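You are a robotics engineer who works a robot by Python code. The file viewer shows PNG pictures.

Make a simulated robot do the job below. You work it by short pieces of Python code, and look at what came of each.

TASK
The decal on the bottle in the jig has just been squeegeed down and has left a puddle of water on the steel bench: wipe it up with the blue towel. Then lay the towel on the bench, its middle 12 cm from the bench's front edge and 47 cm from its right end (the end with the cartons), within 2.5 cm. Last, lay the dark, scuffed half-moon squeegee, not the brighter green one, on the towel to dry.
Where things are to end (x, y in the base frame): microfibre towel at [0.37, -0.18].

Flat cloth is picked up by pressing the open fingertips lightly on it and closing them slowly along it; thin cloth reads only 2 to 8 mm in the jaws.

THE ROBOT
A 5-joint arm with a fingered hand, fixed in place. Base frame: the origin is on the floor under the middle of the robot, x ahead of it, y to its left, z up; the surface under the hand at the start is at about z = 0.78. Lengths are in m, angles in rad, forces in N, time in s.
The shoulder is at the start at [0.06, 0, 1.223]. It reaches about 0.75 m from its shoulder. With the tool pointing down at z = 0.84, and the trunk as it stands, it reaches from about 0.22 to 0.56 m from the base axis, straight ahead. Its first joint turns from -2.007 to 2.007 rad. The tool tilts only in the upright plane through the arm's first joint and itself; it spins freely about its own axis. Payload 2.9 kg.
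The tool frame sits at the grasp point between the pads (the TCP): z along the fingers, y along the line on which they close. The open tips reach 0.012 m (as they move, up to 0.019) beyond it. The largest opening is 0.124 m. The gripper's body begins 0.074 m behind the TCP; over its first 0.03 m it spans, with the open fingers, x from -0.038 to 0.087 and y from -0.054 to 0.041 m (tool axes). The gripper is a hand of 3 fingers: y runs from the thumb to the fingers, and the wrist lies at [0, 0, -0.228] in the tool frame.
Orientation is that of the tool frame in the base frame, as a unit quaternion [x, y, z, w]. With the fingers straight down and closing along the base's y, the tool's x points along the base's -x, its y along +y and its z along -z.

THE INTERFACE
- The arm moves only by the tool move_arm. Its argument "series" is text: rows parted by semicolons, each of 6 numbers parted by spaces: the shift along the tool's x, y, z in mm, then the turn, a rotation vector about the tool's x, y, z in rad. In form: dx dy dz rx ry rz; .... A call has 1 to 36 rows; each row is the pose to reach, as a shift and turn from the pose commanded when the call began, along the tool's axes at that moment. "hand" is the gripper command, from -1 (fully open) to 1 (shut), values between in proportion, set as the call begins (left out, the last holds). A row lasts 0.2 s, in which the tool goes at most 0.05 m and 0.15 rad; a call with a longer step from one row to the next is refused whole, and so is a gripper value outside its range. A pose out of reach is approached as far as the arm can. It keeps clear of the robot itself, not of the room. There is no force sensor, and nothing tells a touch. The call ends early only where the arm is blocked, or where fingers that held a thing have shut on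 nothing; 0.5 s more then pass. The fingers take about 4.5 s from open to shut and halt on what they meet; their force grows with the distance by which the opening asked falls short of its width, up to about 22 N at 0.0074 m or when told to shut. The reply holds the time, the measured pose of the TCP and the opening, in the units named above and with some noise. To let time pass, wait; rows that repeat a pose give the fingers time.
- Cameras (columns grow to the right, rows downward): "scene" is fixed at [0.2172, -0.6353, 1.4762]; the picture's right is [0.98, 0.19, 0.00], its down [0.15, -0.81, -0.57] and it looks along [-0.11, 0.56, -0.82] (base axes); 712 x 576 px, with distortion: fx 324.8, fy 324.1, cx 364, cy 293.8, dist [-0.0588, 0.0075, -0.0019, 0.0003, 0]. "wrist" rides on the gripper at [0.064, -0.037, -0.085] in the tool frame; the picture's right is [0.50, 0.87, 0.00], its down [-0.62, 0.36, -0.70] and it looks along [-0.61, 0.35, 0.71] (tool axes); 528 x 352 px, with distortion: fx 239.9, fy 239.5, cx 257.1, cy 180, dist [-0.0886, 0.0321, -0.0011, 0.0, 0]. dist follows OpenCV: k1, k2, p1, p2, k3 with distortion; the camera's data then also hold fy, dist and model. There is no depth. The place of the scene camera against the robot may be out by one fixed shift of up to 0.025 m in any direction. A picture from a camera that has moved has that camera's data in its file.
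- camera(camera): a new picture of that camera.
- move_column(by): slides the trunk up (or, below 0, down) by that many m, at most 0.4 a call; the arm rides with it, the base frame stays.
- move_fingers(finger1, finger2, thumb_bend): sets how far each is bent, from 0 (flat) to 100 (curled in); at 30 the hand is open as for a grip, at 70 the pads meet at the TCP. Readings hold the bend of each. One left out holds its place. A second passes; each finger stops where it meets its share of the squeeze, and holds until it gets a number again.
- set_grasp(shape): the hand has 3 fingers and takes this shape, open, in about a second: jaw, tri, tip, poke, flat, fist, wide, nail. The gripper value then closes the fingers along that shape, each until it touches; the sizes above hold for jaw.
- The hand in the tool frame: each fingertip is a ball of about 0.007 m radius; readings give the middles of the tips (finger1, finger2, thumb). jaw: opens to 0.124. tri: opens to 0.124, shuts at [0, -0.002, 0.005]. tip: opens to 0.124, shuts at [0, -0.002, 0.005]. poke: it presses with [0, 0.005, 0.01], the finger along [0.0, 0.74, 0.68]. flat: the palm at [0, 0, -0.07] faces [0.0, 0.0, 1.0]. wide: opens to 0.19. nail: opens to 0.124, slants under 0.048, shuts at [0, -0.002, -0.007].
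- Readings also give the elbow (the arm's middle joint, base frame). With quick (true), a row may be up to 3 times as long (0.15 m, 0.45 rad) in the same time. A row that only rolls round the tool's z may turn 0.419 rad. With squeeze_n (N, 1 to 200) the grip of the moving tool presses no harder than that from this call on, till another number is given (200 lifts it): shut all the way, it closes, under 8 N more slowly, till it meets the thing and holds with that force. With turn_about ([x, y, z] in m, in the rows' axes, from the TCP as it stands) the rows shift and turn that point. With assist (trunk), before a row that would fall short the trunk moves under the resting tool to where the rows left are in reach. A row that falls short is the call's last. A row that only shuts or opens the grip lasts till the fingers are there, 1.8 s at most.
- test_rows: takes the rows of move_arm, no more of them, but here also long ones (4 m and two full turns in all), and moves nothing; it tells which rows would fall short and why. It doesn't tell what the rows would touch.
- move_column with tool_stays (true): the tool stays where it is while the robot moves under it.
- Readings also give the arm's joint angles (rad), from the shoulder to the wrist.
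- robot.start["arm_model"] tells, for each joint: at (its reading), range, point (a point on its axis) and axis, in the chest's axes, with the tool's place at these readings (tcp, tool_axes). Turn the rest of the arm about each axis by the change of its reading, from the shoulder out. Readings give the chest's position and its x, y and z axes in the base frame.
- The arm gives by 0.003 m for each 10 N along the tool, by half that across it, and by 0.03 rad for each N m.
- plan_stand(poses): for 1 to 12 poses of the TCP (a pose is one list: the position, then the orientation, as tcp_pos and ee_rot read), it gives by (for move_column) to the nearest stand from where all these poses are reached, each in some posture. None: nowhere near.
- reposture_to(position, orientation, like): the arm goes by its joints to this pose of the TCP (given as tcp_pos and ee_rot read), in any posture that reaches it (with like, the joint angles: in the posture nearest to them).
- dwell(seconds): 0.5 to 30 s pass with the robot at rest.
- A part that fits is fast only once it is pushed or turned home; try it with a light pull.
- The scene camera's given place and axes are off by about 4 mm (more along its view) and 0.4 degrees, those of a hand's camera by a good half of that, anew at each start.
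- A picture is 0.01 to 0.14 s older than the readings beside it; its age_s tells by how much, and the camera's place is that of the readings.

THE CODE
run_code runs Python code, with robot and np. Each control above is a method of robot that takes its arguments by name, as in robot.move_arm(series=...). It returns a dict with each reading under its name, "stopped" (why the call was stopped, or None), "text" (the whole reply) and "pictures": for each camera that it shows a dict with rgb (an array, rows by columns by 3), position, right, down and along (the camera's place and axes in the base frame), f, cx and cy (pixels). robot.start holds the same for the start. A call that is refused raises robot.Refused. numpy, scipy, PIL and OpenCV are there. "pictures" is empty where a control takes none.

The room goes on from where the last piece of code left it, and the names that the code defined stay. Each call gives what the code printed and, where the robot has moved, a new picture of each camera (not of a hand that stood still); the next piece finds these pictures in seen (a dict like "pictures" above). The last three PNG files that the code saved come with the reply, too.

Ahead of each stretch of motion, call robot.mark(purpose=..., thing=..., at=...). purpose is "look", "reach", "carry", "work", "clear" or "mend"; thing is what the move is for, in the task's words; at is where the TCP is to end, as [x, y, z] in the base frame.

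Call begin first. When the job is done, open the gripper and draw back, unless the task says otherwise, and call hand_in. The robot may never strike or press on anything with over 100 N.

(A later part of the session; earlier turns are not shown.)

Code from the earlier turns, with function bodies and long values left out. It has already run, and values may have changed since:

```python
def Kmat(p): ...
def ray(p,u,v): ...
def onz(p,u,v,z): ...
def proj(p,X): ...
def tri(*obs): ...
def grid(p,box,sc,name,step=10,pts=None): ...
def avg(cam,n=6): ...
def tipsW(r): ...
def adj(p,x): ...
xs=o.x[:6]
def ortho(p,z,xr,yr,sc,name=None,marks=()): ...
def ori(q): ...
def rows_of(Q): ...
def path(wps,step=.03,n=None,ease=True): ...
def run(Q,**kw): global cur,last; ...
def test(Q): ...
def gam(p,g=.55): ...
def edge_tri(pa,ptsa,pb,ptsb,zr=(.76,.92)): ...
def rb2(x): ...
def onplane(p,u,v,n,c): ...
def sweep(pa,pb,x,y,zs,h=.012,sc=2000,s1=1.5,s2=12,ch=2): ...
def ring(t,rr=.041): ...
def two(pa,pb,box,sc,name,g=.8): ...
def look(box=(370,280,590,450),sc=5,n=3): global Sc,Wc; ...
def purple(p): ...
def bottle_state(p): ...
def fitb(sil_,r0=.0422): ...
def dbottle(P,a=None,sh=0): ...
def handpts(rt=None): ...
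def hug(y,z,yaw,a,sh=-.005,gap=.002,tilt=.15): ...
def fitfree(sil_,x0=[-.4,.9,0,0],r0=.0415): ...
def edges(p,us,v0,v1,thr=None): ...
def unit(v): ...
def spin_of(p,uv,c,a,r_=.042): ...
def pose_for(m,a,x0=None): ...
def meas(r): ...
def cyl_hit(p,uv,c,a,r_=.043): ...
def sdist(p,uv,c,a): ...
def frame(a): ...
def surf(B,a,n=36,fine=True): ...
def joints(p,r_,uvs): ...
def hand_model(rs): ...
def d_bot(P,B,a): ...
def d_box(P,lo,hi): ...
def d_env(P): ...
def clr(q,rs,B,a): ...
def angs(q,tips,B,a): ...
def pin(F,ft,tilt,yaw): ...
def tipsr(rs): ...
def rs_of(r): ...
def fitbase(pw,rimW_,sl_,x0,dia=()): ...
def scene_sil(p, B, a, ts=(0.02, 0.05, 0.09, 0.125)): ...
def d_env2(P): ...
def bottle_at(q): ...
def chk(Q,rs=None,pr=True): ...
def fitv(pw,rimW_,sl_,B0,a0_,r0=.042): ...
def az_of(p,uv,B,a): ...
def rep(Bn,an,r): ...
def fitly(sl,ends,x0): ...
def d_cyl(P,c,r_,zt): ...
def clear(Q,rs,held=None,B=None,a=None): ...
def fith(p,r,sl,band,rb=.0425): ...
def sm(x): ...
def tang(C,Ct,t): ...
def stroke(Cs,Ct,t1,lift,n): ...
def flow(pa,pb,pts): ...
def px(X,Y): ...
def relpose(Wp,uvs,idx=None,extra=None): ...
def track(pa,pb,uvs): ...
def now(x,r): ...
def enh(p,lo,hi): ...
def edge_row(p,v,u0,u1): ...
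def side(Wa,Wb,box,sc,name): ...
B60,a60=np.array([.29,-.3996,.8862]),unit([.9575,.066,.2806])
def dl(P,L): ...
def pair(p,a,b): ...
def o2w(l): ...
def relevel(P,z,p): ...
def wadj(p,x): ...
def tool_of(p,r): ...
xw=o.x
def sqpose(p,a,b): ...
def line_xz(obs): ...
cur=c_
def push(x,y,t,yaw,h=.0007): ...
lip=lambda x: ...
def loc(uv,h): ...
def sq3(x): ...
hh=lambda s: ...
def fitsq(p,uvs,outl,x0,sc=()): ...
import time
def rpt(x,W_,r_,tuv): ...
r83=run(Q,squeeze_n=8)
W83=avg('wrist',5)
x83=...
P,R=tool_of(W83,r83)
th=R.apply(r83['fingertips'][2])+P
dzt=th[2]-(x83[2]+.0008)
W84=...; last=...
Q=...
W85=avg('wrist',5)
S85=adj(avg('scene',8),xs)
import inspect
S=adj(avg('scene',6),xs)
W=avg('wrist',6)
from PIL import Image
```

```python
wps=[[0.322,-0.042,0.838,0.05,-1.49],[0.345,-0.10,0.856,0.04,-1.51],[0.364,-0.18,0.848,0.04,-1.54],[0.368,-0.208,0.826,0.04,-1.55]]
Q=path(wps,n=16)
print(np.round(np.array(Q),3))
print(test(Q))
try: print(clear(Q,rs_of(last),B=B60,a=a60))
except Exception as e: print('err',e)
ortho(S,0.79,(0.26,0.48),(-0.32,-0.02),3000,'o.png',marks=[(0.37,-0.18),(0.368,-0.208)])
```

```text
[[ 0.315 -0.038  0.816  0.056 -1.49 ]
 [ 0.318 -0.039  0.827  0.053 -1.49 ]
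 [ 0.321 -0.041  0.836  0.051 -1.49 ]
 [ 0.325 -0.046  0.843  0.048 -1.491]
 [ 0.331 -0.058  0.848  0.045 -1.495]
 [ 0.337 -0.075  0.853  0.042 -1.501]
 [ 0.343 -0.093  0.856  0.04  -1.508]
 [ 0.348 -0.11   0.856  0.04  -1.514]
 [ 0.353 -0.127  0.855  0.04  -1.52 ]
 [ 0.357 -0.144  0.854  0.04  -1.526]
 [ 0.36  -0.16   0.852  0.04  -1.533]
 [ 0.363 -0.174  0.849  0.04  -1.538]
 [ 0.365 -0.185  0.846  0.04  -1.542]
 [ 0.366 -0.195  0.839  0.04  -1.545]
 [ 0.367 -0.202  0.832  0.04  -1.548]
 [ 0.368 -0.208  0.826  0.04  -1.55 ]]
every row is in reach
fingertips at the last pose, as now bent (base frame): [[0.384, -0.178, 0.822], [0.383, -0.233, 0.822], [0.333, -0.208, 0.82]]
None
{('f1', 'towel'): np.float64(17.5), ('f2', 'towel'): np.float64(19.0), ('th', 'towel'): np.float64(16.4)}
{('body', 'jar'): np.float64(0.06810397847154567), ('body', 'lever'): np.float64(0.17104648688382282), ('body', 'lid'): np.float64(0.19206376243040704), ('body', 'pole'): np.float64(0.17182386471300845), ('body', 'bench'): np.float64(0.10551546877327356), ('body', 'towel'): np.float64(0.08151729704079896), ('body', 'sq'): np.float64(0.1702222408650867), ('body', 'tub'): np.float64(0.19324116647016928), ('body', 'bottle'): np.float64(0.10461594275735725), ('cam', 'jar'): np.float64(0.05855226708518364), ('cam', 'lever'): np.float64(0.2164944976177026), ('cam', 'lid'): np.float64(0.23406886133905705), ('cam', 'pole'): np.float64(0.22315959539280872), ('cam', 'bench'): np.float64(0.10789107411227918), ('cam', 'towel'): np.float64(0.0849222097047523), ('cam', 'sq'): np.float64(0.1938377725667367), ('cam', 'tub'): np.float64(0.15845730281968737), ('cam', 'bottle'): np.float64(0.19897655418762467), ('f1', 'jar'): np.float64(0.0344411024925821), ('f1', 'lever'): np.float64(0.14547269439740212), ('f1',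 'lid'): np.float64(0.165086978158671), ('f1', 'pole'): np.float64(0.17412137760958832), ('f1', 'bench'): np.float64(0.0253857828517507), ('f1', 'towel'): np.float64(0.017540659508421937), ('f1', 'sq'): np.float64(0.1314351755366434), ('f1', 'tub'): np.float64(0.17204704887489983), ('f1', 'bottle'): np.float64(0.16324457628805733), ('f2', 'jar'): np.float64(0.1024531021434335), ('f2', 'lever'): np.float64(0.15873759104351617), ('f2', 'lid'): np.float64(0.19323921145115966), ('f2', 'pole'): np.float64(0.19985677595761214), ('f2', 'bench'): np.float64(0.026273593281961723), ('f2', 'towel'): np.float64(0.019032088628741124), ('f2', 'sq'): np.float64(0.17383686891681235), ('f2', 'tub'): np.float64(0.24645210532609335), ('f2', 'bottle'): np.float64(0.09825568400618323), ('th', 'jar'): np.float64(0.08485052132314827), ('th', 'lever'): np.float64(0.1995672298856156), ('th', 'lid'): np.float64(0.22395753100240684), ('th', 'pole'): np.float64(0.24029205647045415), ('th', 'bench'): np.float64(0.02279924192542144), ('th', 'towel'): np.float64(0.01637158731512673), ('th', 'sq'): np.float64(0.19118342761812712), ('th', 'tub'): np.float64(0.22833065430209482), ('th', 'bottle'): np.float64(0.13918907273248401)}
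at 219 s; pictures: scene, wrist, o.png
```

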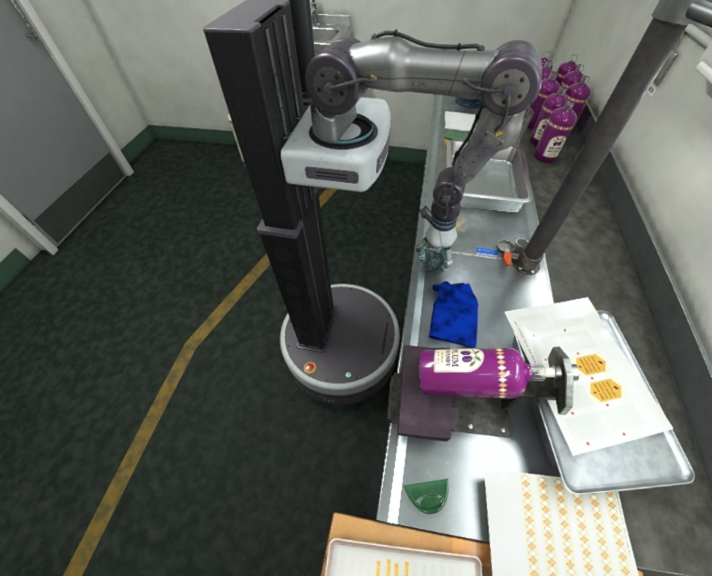

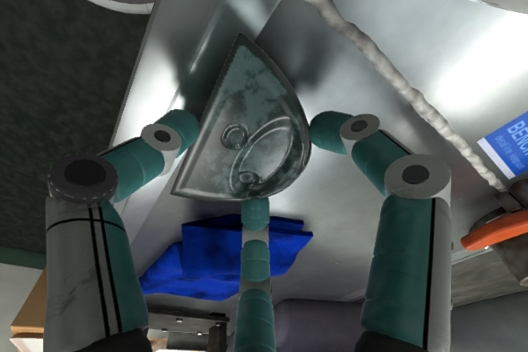

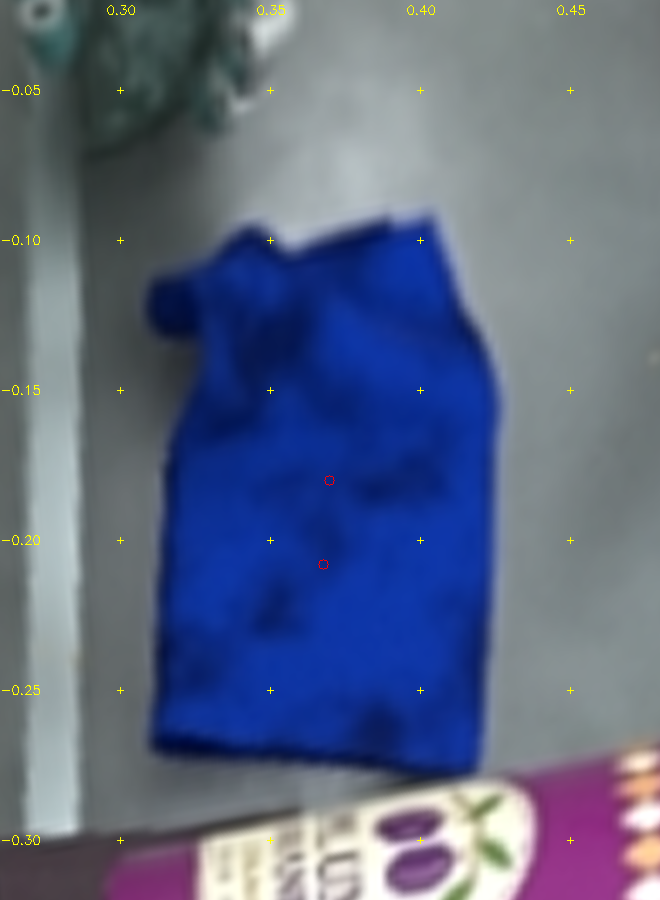

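```python
W_a=W
robot.mark(purpose='carry',thing='dark, scuffed half-moon squeegee',at=[0.368,-0.206,0.805])
wps=[[0.322,-0.042,0.838,0.05,-1.49],[0.345,-0.10,0.856,0.04,-1.51],[0.364,-0.18,0.848,0.04,-1.54],[0.368,-0.206,0.822,0.04,-1.55]]
Q=path(wps,n=16)
r=run(Q)
print(cur,{k:last[k] for k in('tcp_pos','bend','opening','stopped')})
S=adj(avg('scene',6),xs); W=avg('wrist',6)
grid(S,(400,250,520,370),8,'s.png')
Image.fromarray(np.clip(W['rgb'],0,255).astype('uint8')).resize((1320,880),Image.LANCZOS).save('w.png')
```

```text
stopped None t 223.5 cmd [ 0.368 -0.206  0.822  0.04  -1.55 ] tcp [0.3678, -0.2055, 0.8244] err [-0.0002  0.0005  0.0024] rot err [ 0.0042  0.0033 -0.001 ] open 0.0438 bend [53.0, 55.0, 53.0] 
 tips [[0.0288, 0.0163, 0.0045], [-0.0255, 0.0149, 0.0064], [-0.001, -0.0349, 0.0057]] j [0.59, 1.3, 0.0, 1.676, 0.0, 0.127, -0.609]
[ 0.368 -0.206  0.822  0.04  -1.55 ] {'tcp_pos': [0.3678, -0.2055, 0.8244], 'bend': [53.0, 55.0, 53.0], 'opening': 0.0438, 'stopped': None}
at 224 s; pictures: scene, wrist, s.png, w.png
```

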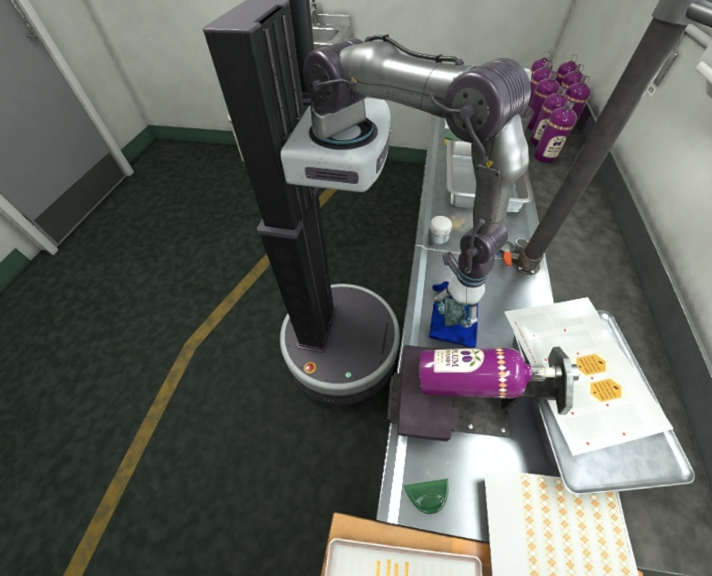

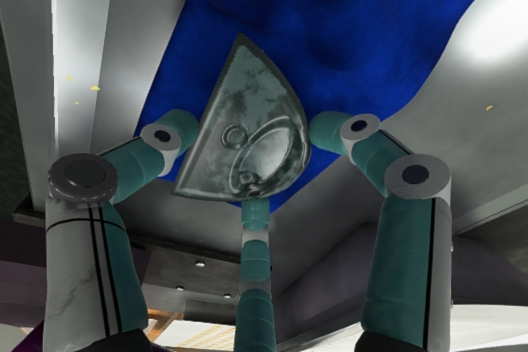

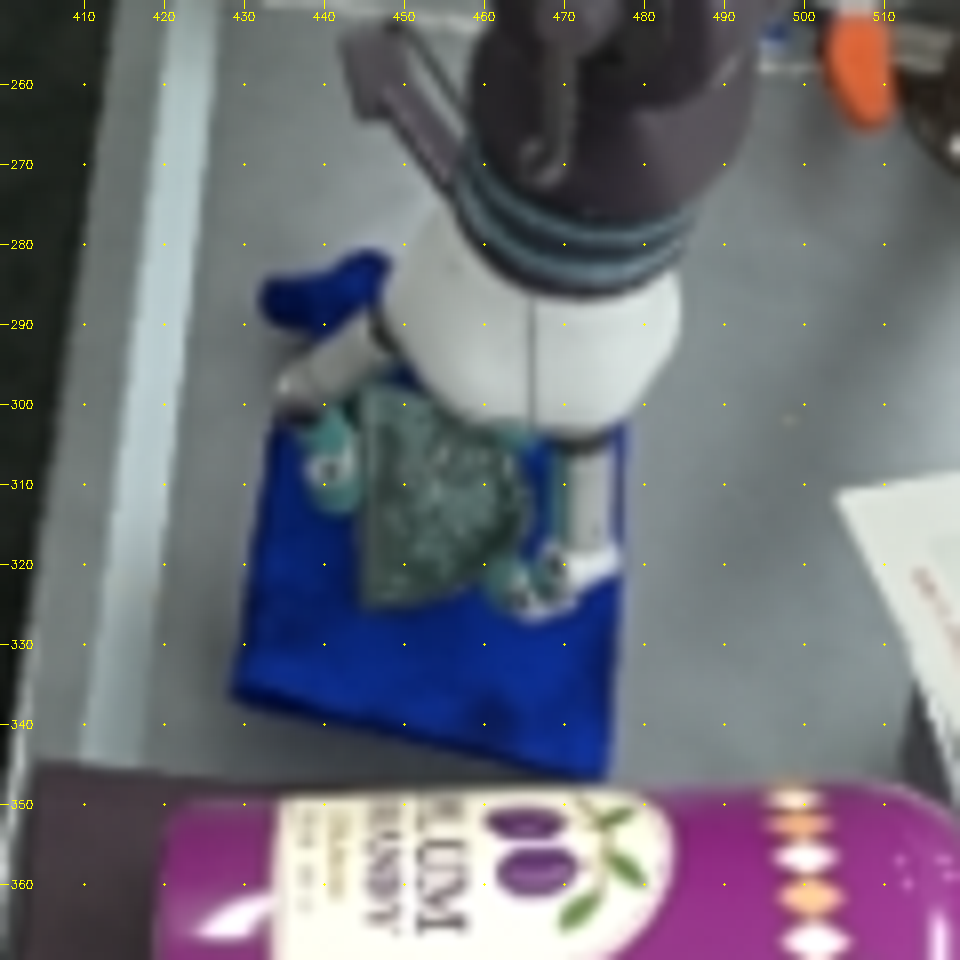

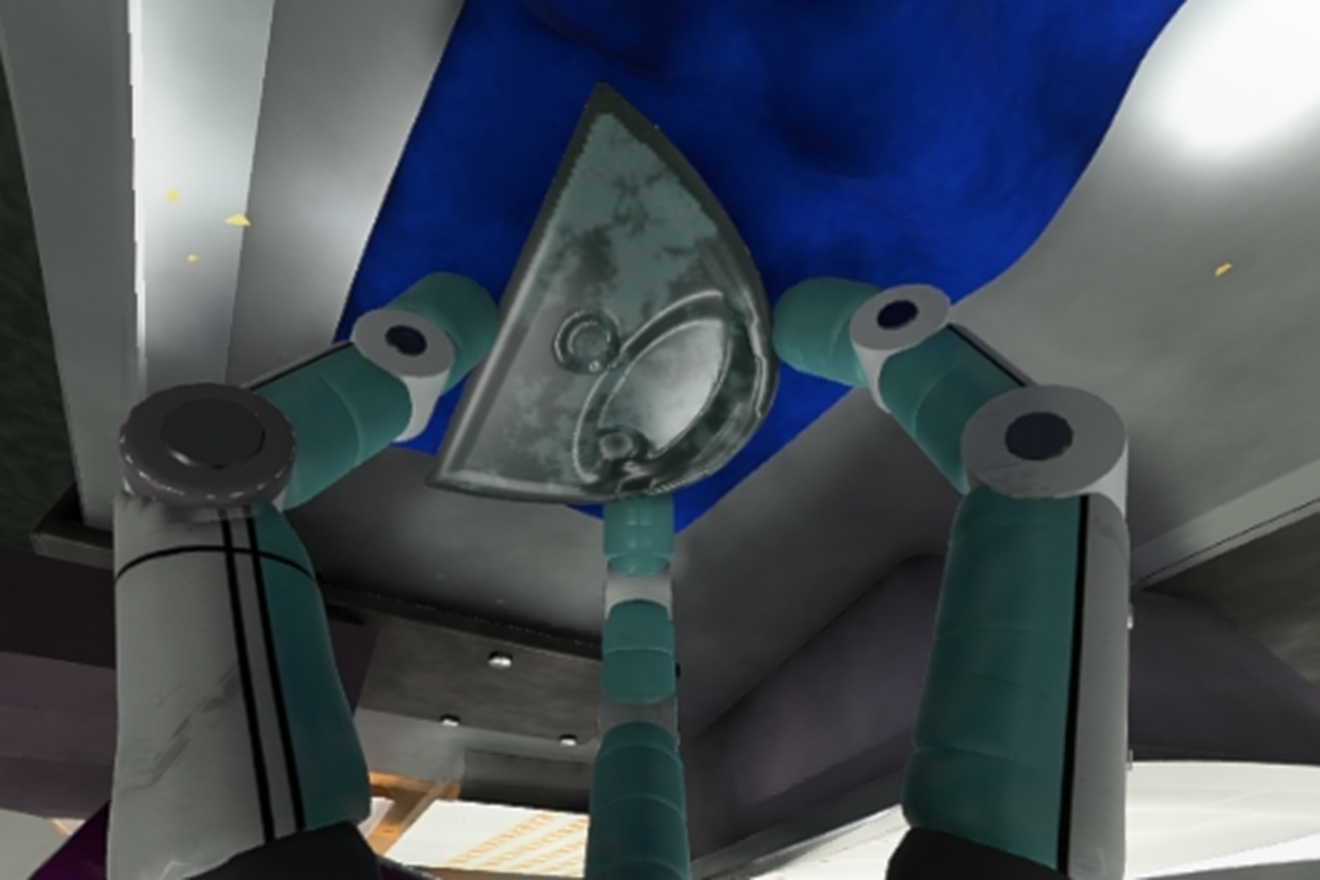

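```python
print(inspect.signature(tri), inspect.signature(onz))
Wc=wadj(W,xw)
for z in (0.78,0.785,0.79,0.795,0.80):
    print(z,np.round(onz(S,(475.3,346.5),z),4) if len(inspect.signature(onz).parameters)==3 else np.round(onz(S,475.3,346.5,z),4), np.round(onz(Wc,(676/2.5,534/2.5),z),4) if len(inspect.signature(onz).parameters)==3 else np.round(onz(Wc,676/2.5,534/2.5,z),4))
ortho(Wc,0.79,(0.26,0.48),(-0.32,-0.08),3000,'o.png',marks=[(0.37,-0.18),(0.368,-0.206)])
W_b=W; S_b=S
```

```text
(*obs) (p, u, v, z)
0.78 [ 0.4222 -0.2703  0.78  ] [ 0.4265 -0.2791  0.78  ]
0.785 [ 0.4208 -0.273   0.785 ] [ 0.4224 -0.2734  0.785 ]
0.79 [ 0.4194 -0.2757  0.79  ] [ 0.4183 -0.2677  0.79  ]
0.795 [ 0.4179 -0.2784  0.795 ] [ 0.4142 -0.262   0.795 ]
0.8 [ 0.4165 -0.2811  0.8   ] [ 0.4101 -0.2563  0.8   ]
at 224 s; pictures: o.png
```

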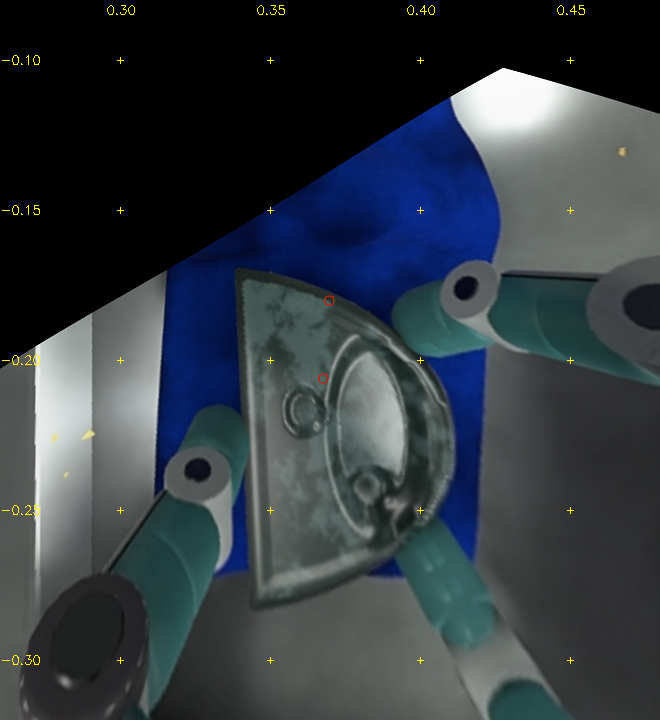

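```python
Q=path([[0.369,-0.206,0.7995,0.02,-1.55]],n=5)
r=run(Q)
S=adj(avg('scene',6),xs); W=avg('wrist',6)
grid(S,(400,250,520,370),8,'s.png')
Image.fromarray(np.clip(W['rgb'],0,255).astype('uint8')).resize((1320,880),Image.LANCZOS).save('w.png')
```

```text
stopped None t 225.0 cmd [ 0.369  -0.206   0.7995  0.02   -1.55  ] tcp [0.3687, -0.2038, 0.8012] err [-0.0003  0.0022  0.0017] rot err [-0.0014 -0.0019 -0.001 ] open 0.0438 bend [53.0, 55.0, 53.0] 
 tips [[0.0288, 0.0163, 0.0045], [-0.0255, 0.0149, 0.0064], [-0.001, -0.0349, 0.0057]] j [0.586, 1.381, 0.0, 1.59, 0.0, 0.147, -0.606]
at 225 s; pictures: scene, wrist, s.png, w.png
```

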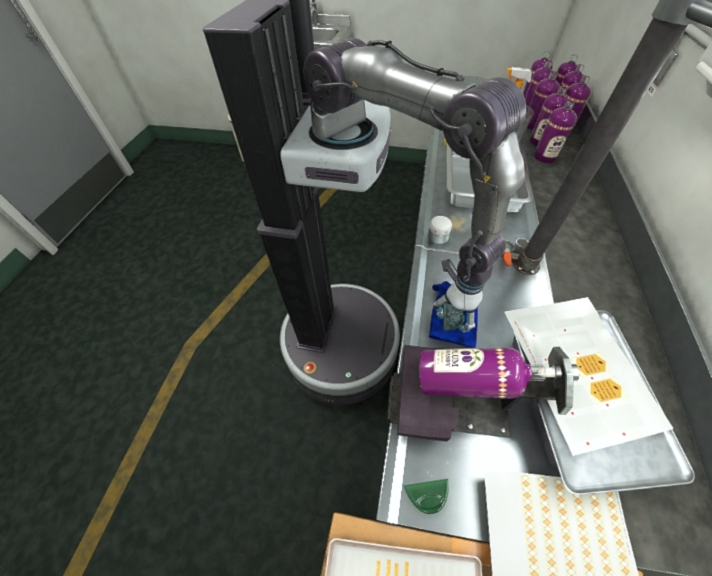

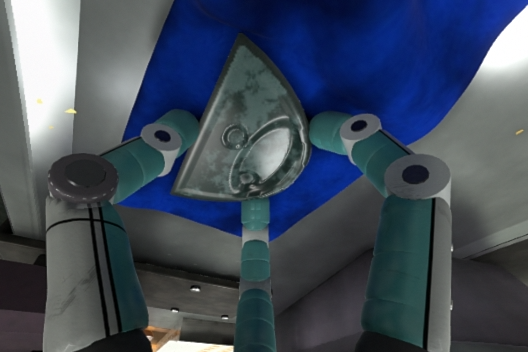

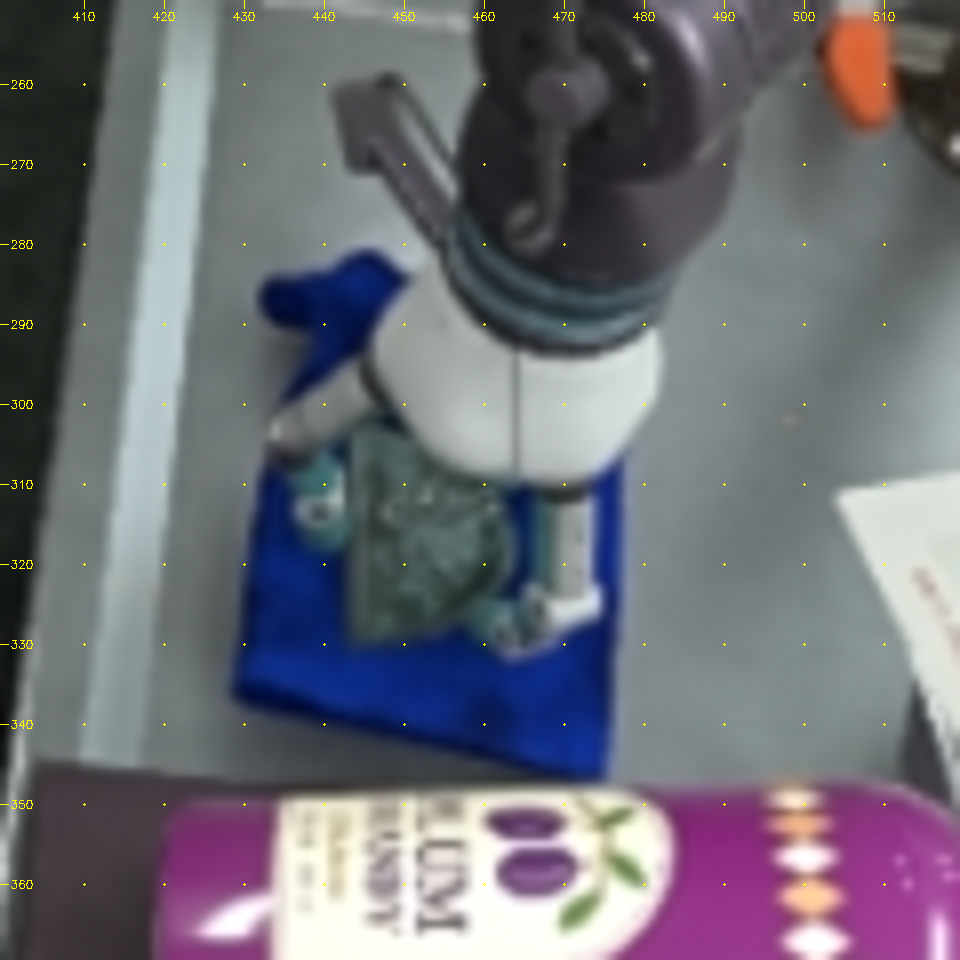

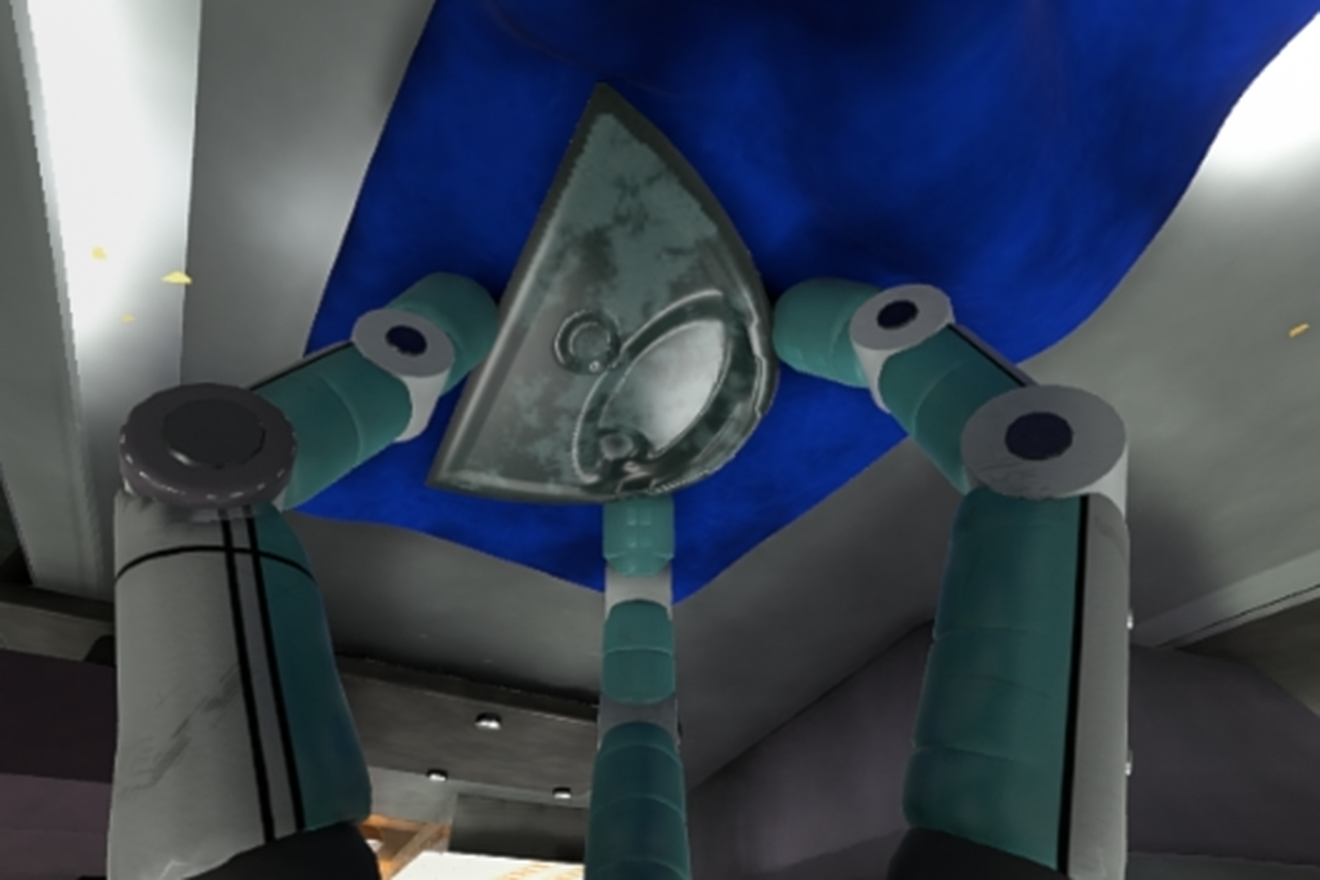

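```python
robot.mark(purpose='clear',thing='dark, scuffed half-moon squeegee',at=[0.36,-0.10,0.96])
last=robot.move_fingers(finger1=47,finger2=48,thumb_bend=46)
print({k:last[k] for k in('tcp_pos','bend','opening','stopped','fingertips')})
S=adj(avg('scene',6),xs); W=avg('wrist',6)
grid(S,(400,250,520,370),8,'s.png')
Image.fromarray(np.clip(W['rgb'],0,255).astype('uint8')).resize((1320,880),Image.LANCZOS).save('w.png')
```

```text
{'tcp_pos': [0.371, -0.2054, 0.8], 'bend': [48.0, 49.0, 46.0], 'opening': 0.0597, 'stopped': None, 'fingertips': [[0.0361, 0.0213, 0.0044], [-0.0342, 0.0203, 0.0054], [0.0001, -0.0456, 0.0052]]}
at 226 s; pictures: scene, wrist, s.png, w.png
```

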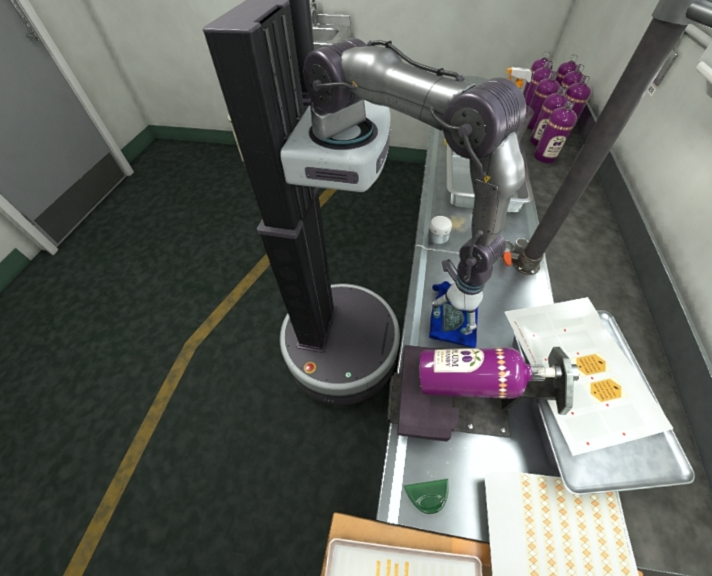

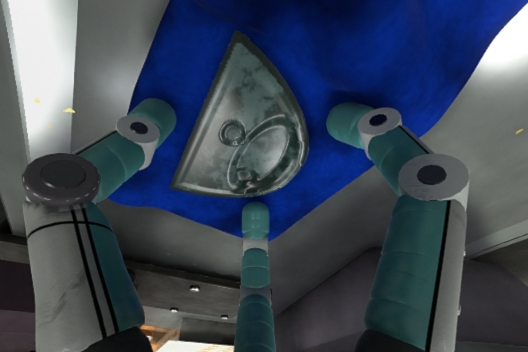

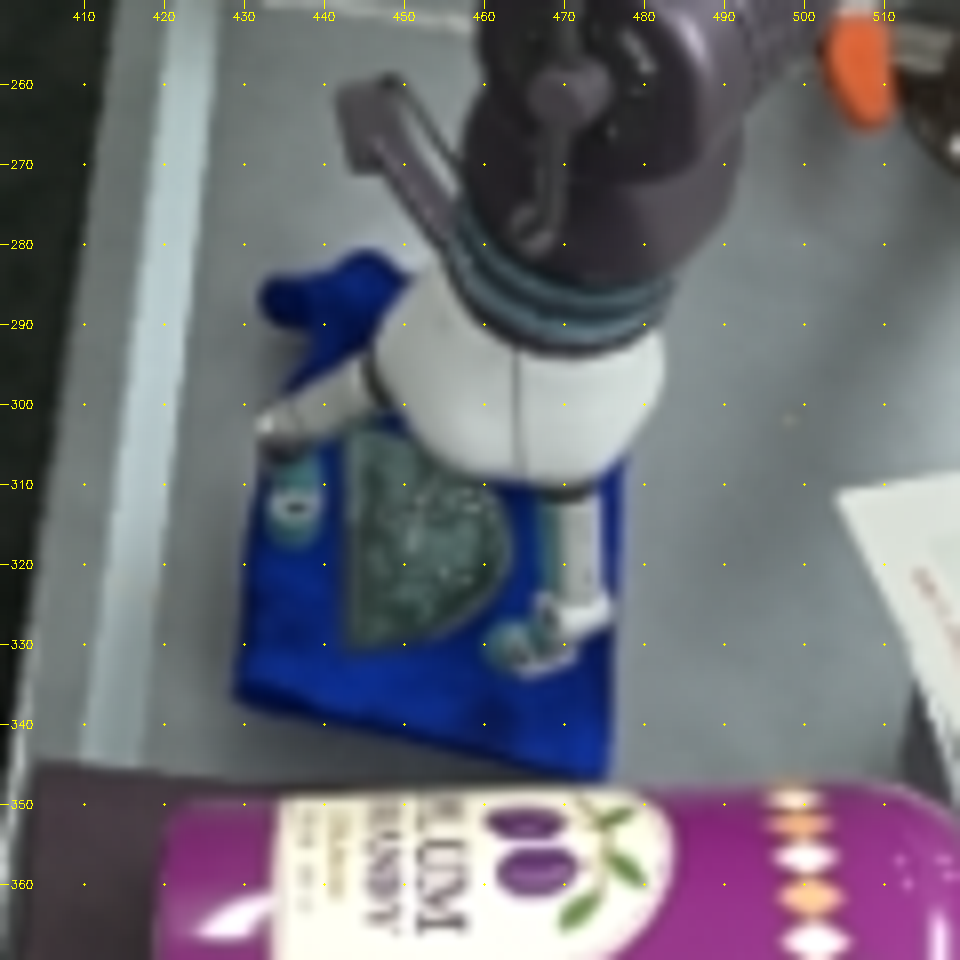

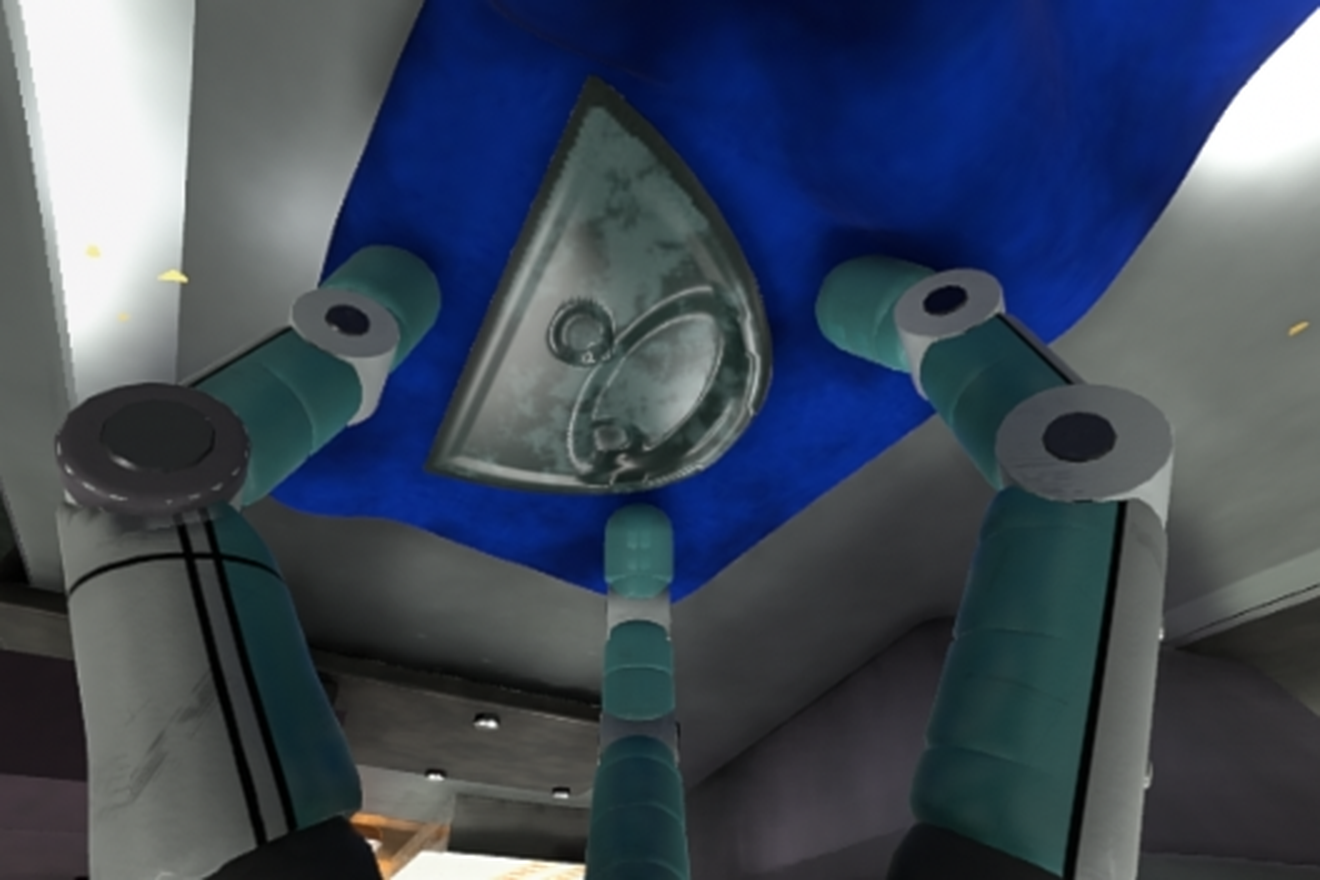

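```python
robot.mark(purpose='clear',thing='dark, scuffed half-moon squeegee',at=[0.35,-0.07,0.97])
Q=path([[0.369,-0.206,0.85,0.02,-1.55]],n=4)
r=run(Q)
Q=path([[0.365,-0.18,0.905,0.02,-1.55],[0.35,-0.07,0.97,0.02,-1.55]],n=10)
print(test(Q))
r=run(Q,hand=-1)
S=adj(avg('scene',8),xs); W=avg('wrist',8)
grid(S,(380,200,620,530),4,'s.png',step=20)
Image.fromarray(np.clip(W['rgb'],0,255).astype('uint8')).resize((1320,880),Image.LANCZOS).save('w.png')
ortho(S,0.79,(0.22,0.50),(-0.32,-0.04),3000,'o.png',marks=[(0.37,-0.18)])
```

```text
stopped None t 227.2 cmd [ 0.369 -0.206  0.85   0.02  -1.55 ] tcp [0.368, -0.2041, 0.851] err [-0.001   0.0019  0.001 ] rot err [-0.0028 -0.0033 -0.001 ] open 0.0598 bend [47.0, 48.0, 46.0] 
 tips [[0.0361, 0.0213, 0.0044], [-0.0347, 0.0208, 0.0052], [-0.0001, -0.044, 0.0042]] j [0.588, 1.215, 0.0, 1.728, 0.0, 0.175, -0.607]
every row is in reach
fingertips at the last pose, as now bent (base frame): [[0.37, -0.033, 0.966], [0.37, -0.104, 0.966], [0.306, -0.07, 0.965]]
None
stopped None t 230.1 cmd [ 0.35 -0.07  0.97  0.02 -1.55] tcp [0.3498, -0.0694, 0.9707] err [-0.0002  0.0006  0.0007] rot err [-0.0021 -0.0019 -0.0038] open 0.1239 bend [30.0, 30.0, 30.0] 
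 tips [[0.059, 0.034, 0.0045], [-0.059, 0.0343, 0.0053], [-0.0002, -0.0699, 0.0046]] j [0.239, 0.745, 0.0, 2.234, 0.0, 0.138, -0.257]
at 230 s; pictures: scene, wrist, s.png, w.png, o.png
```

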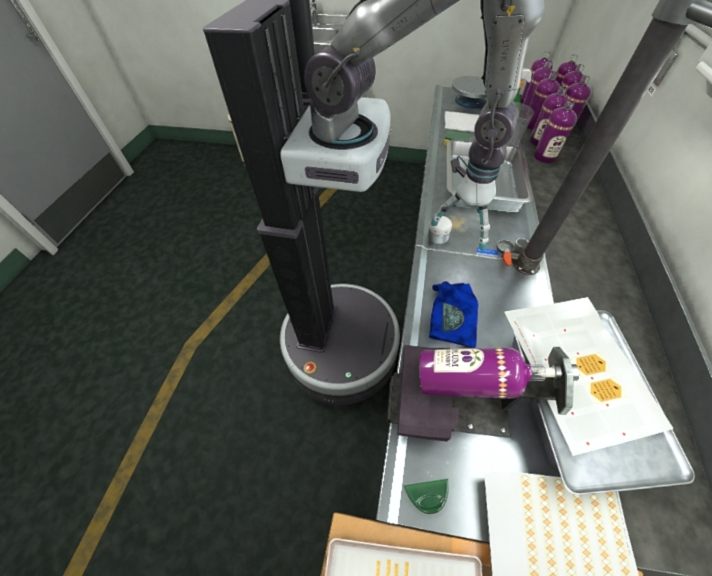

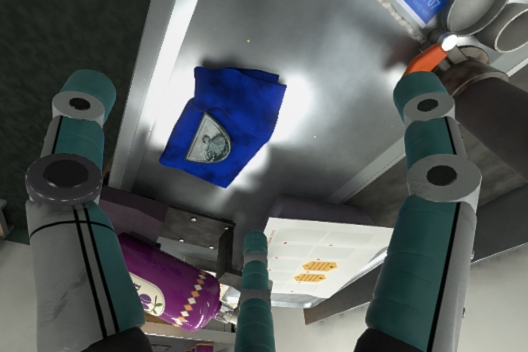

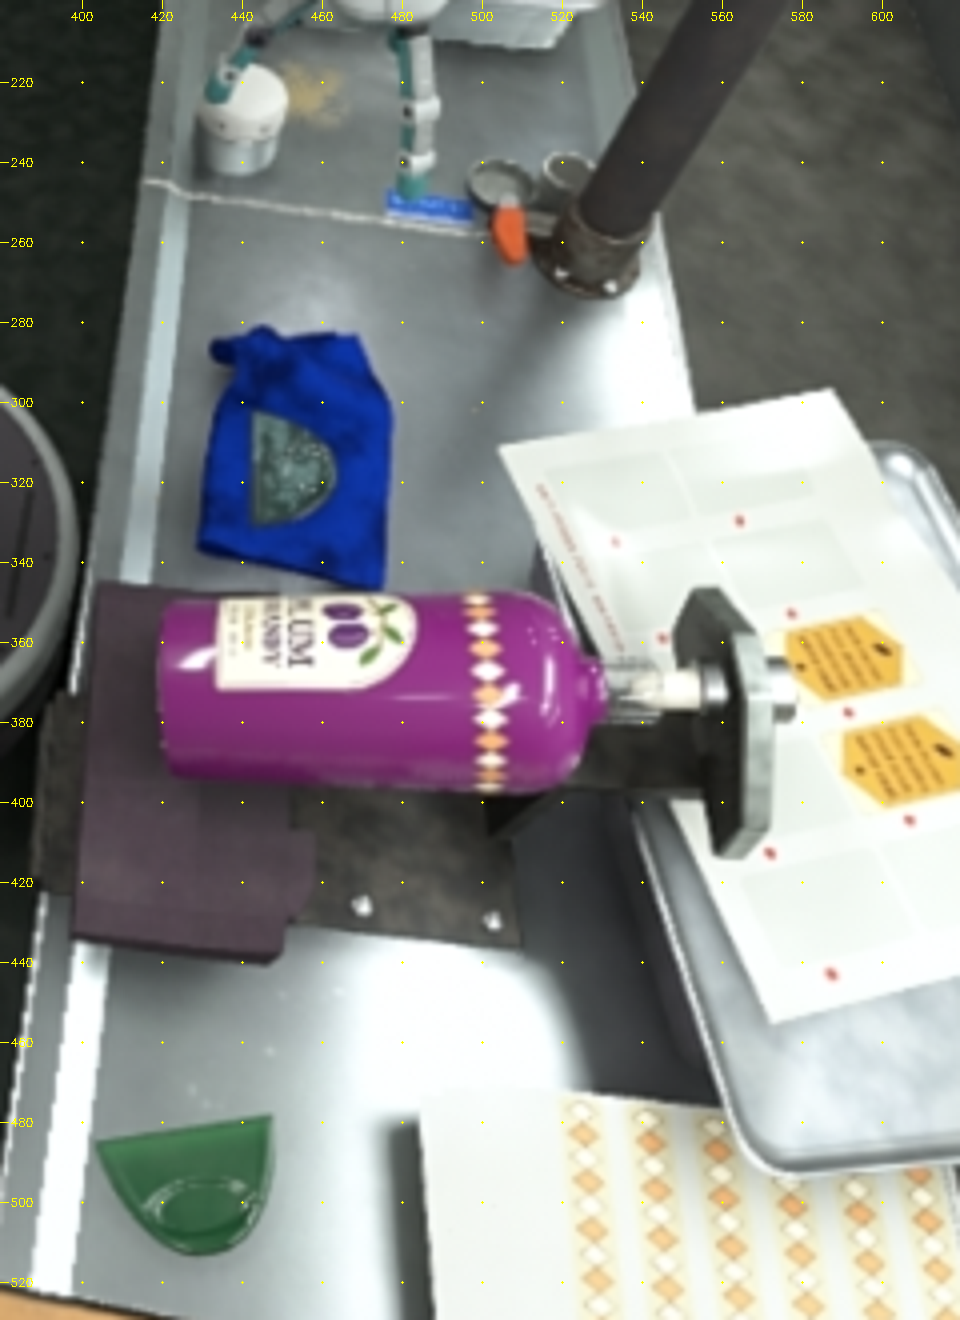

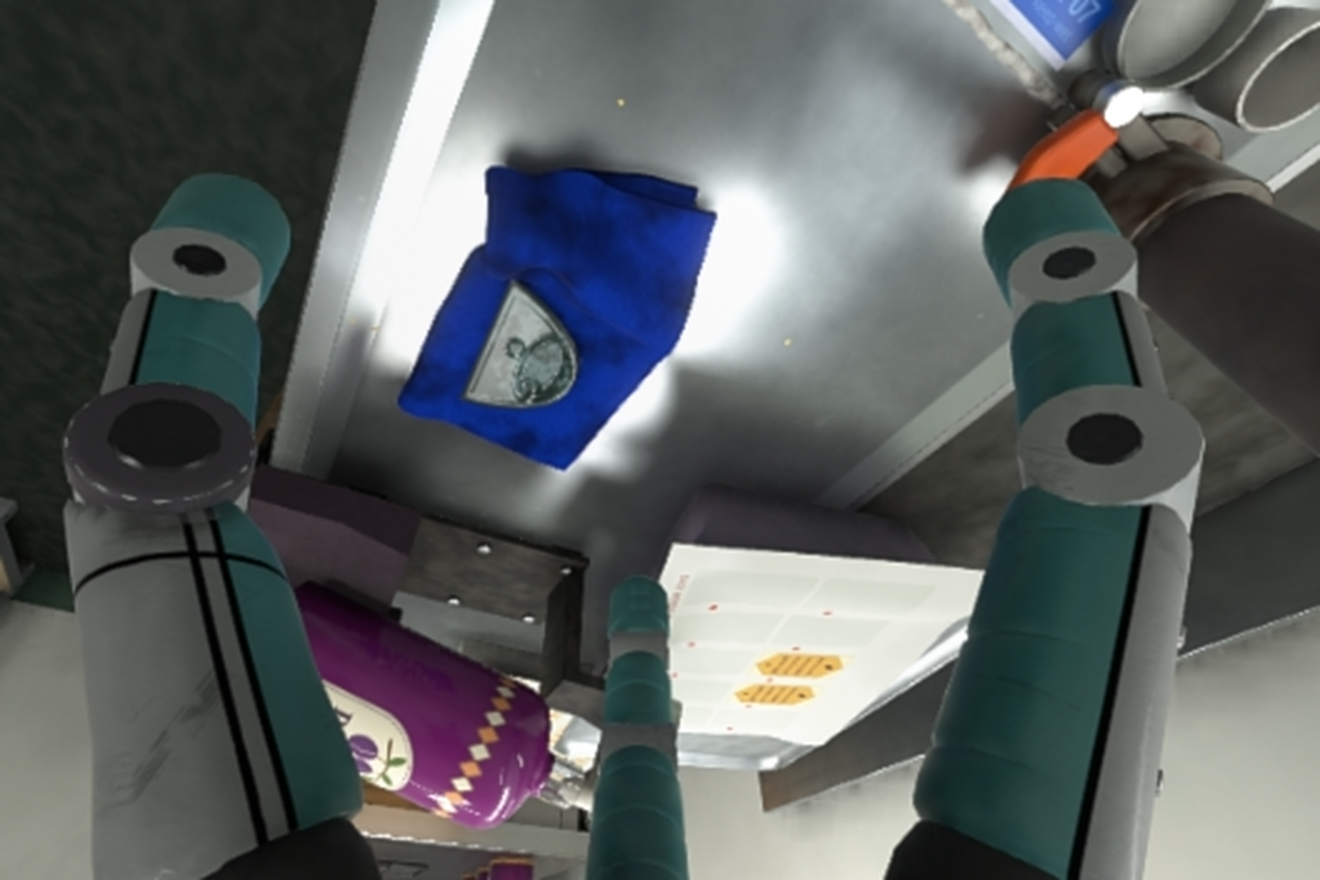

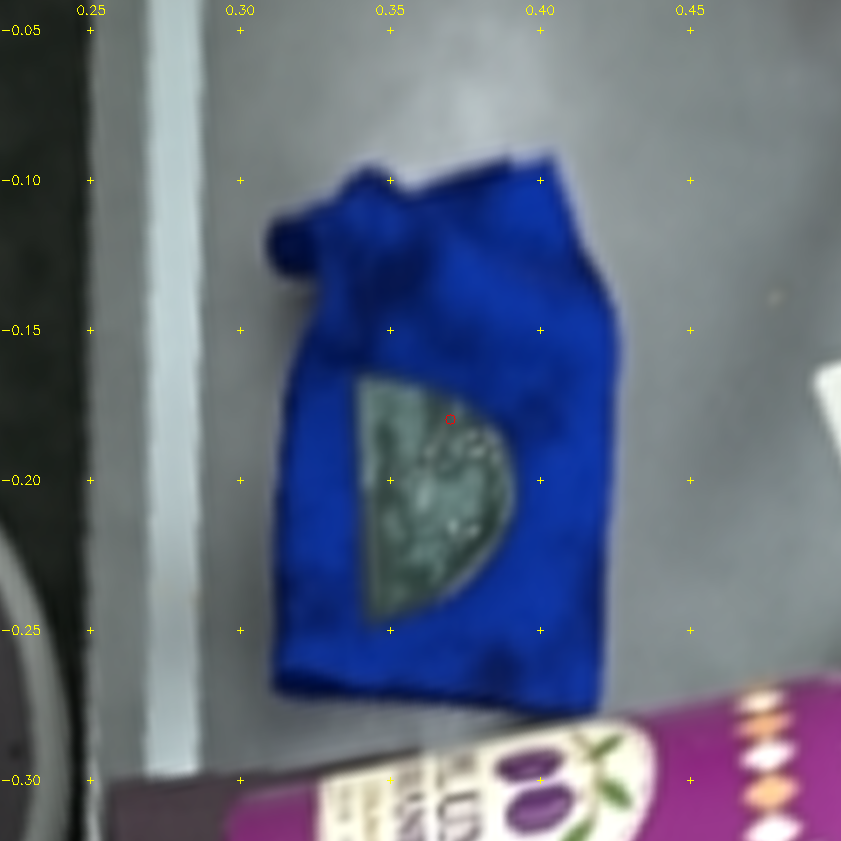

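```python
import cv2
from scipy import ndimage as ndi
def towel_mid(p,z):
    a=np.array(p['rgb'],float)
    m=(a[...,2]>a[...,0]*2+15)&(a[...,2]>a[...,1]*1.7+5)
    l,n=ndi.label(m); k=1+np.argmax(ndi.sum(m,l,range(1,n+1)))
    m=ndi.binary_fill_holes(l==k).astype('uint8')
    c=max(cv2.findContours(m,cv2.RETR_EXTERNAL,cv2.CHAIN_APPROX_NONE)[0],key=len)[:,0,:]
    P=np.array([onz(p,float(u),float(v),z)[:2] for u,v in c])
    M=cv2.moments((P*1000).astype('float32'))
    return np.round([M['m10']/M['m00']/1000,M['m01']/M['m00']/1000],4),np.round(P.min(0),3),np.round(P.max(0),3)
Wc=wadj(W,xw)
print('scene',towel_mid(S,0.79)); print('wrist',towel_mid(Wc,0.79))
A=robot.start['pictures']['scene']['rgb']; B=np.clip(S['rgb'],0,255).astype('uint8')
box=(380,150,700,570)
ims=[Image.fromarray(np.array(x,'uint8')).crop(box).resize((960,1260),Image.LANCZOS) for x in (A,B)]
o=Image.new('RGB',(1920,1260)); o.paste(ims[0],(0,0)); o.paste(ims[1],(960,0)); o.save('cmp.png')
ortho(Wc,0.785,(0.22,0.62),(-0.36,0.0),2600,'o.png',marks=[(0.37,-0.18)])
```

```text
scene (array([ 0.3687, -0.1895]), array([ 0.311, -0.278]), array([ 0.425, -0.095]))
wrist (array([ 0.3661, -0.1837]), array([ 0.308, -0.272]), array([ 0.423, -0.083]))
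at 230 s; pictures: cmp.png, o.png
```

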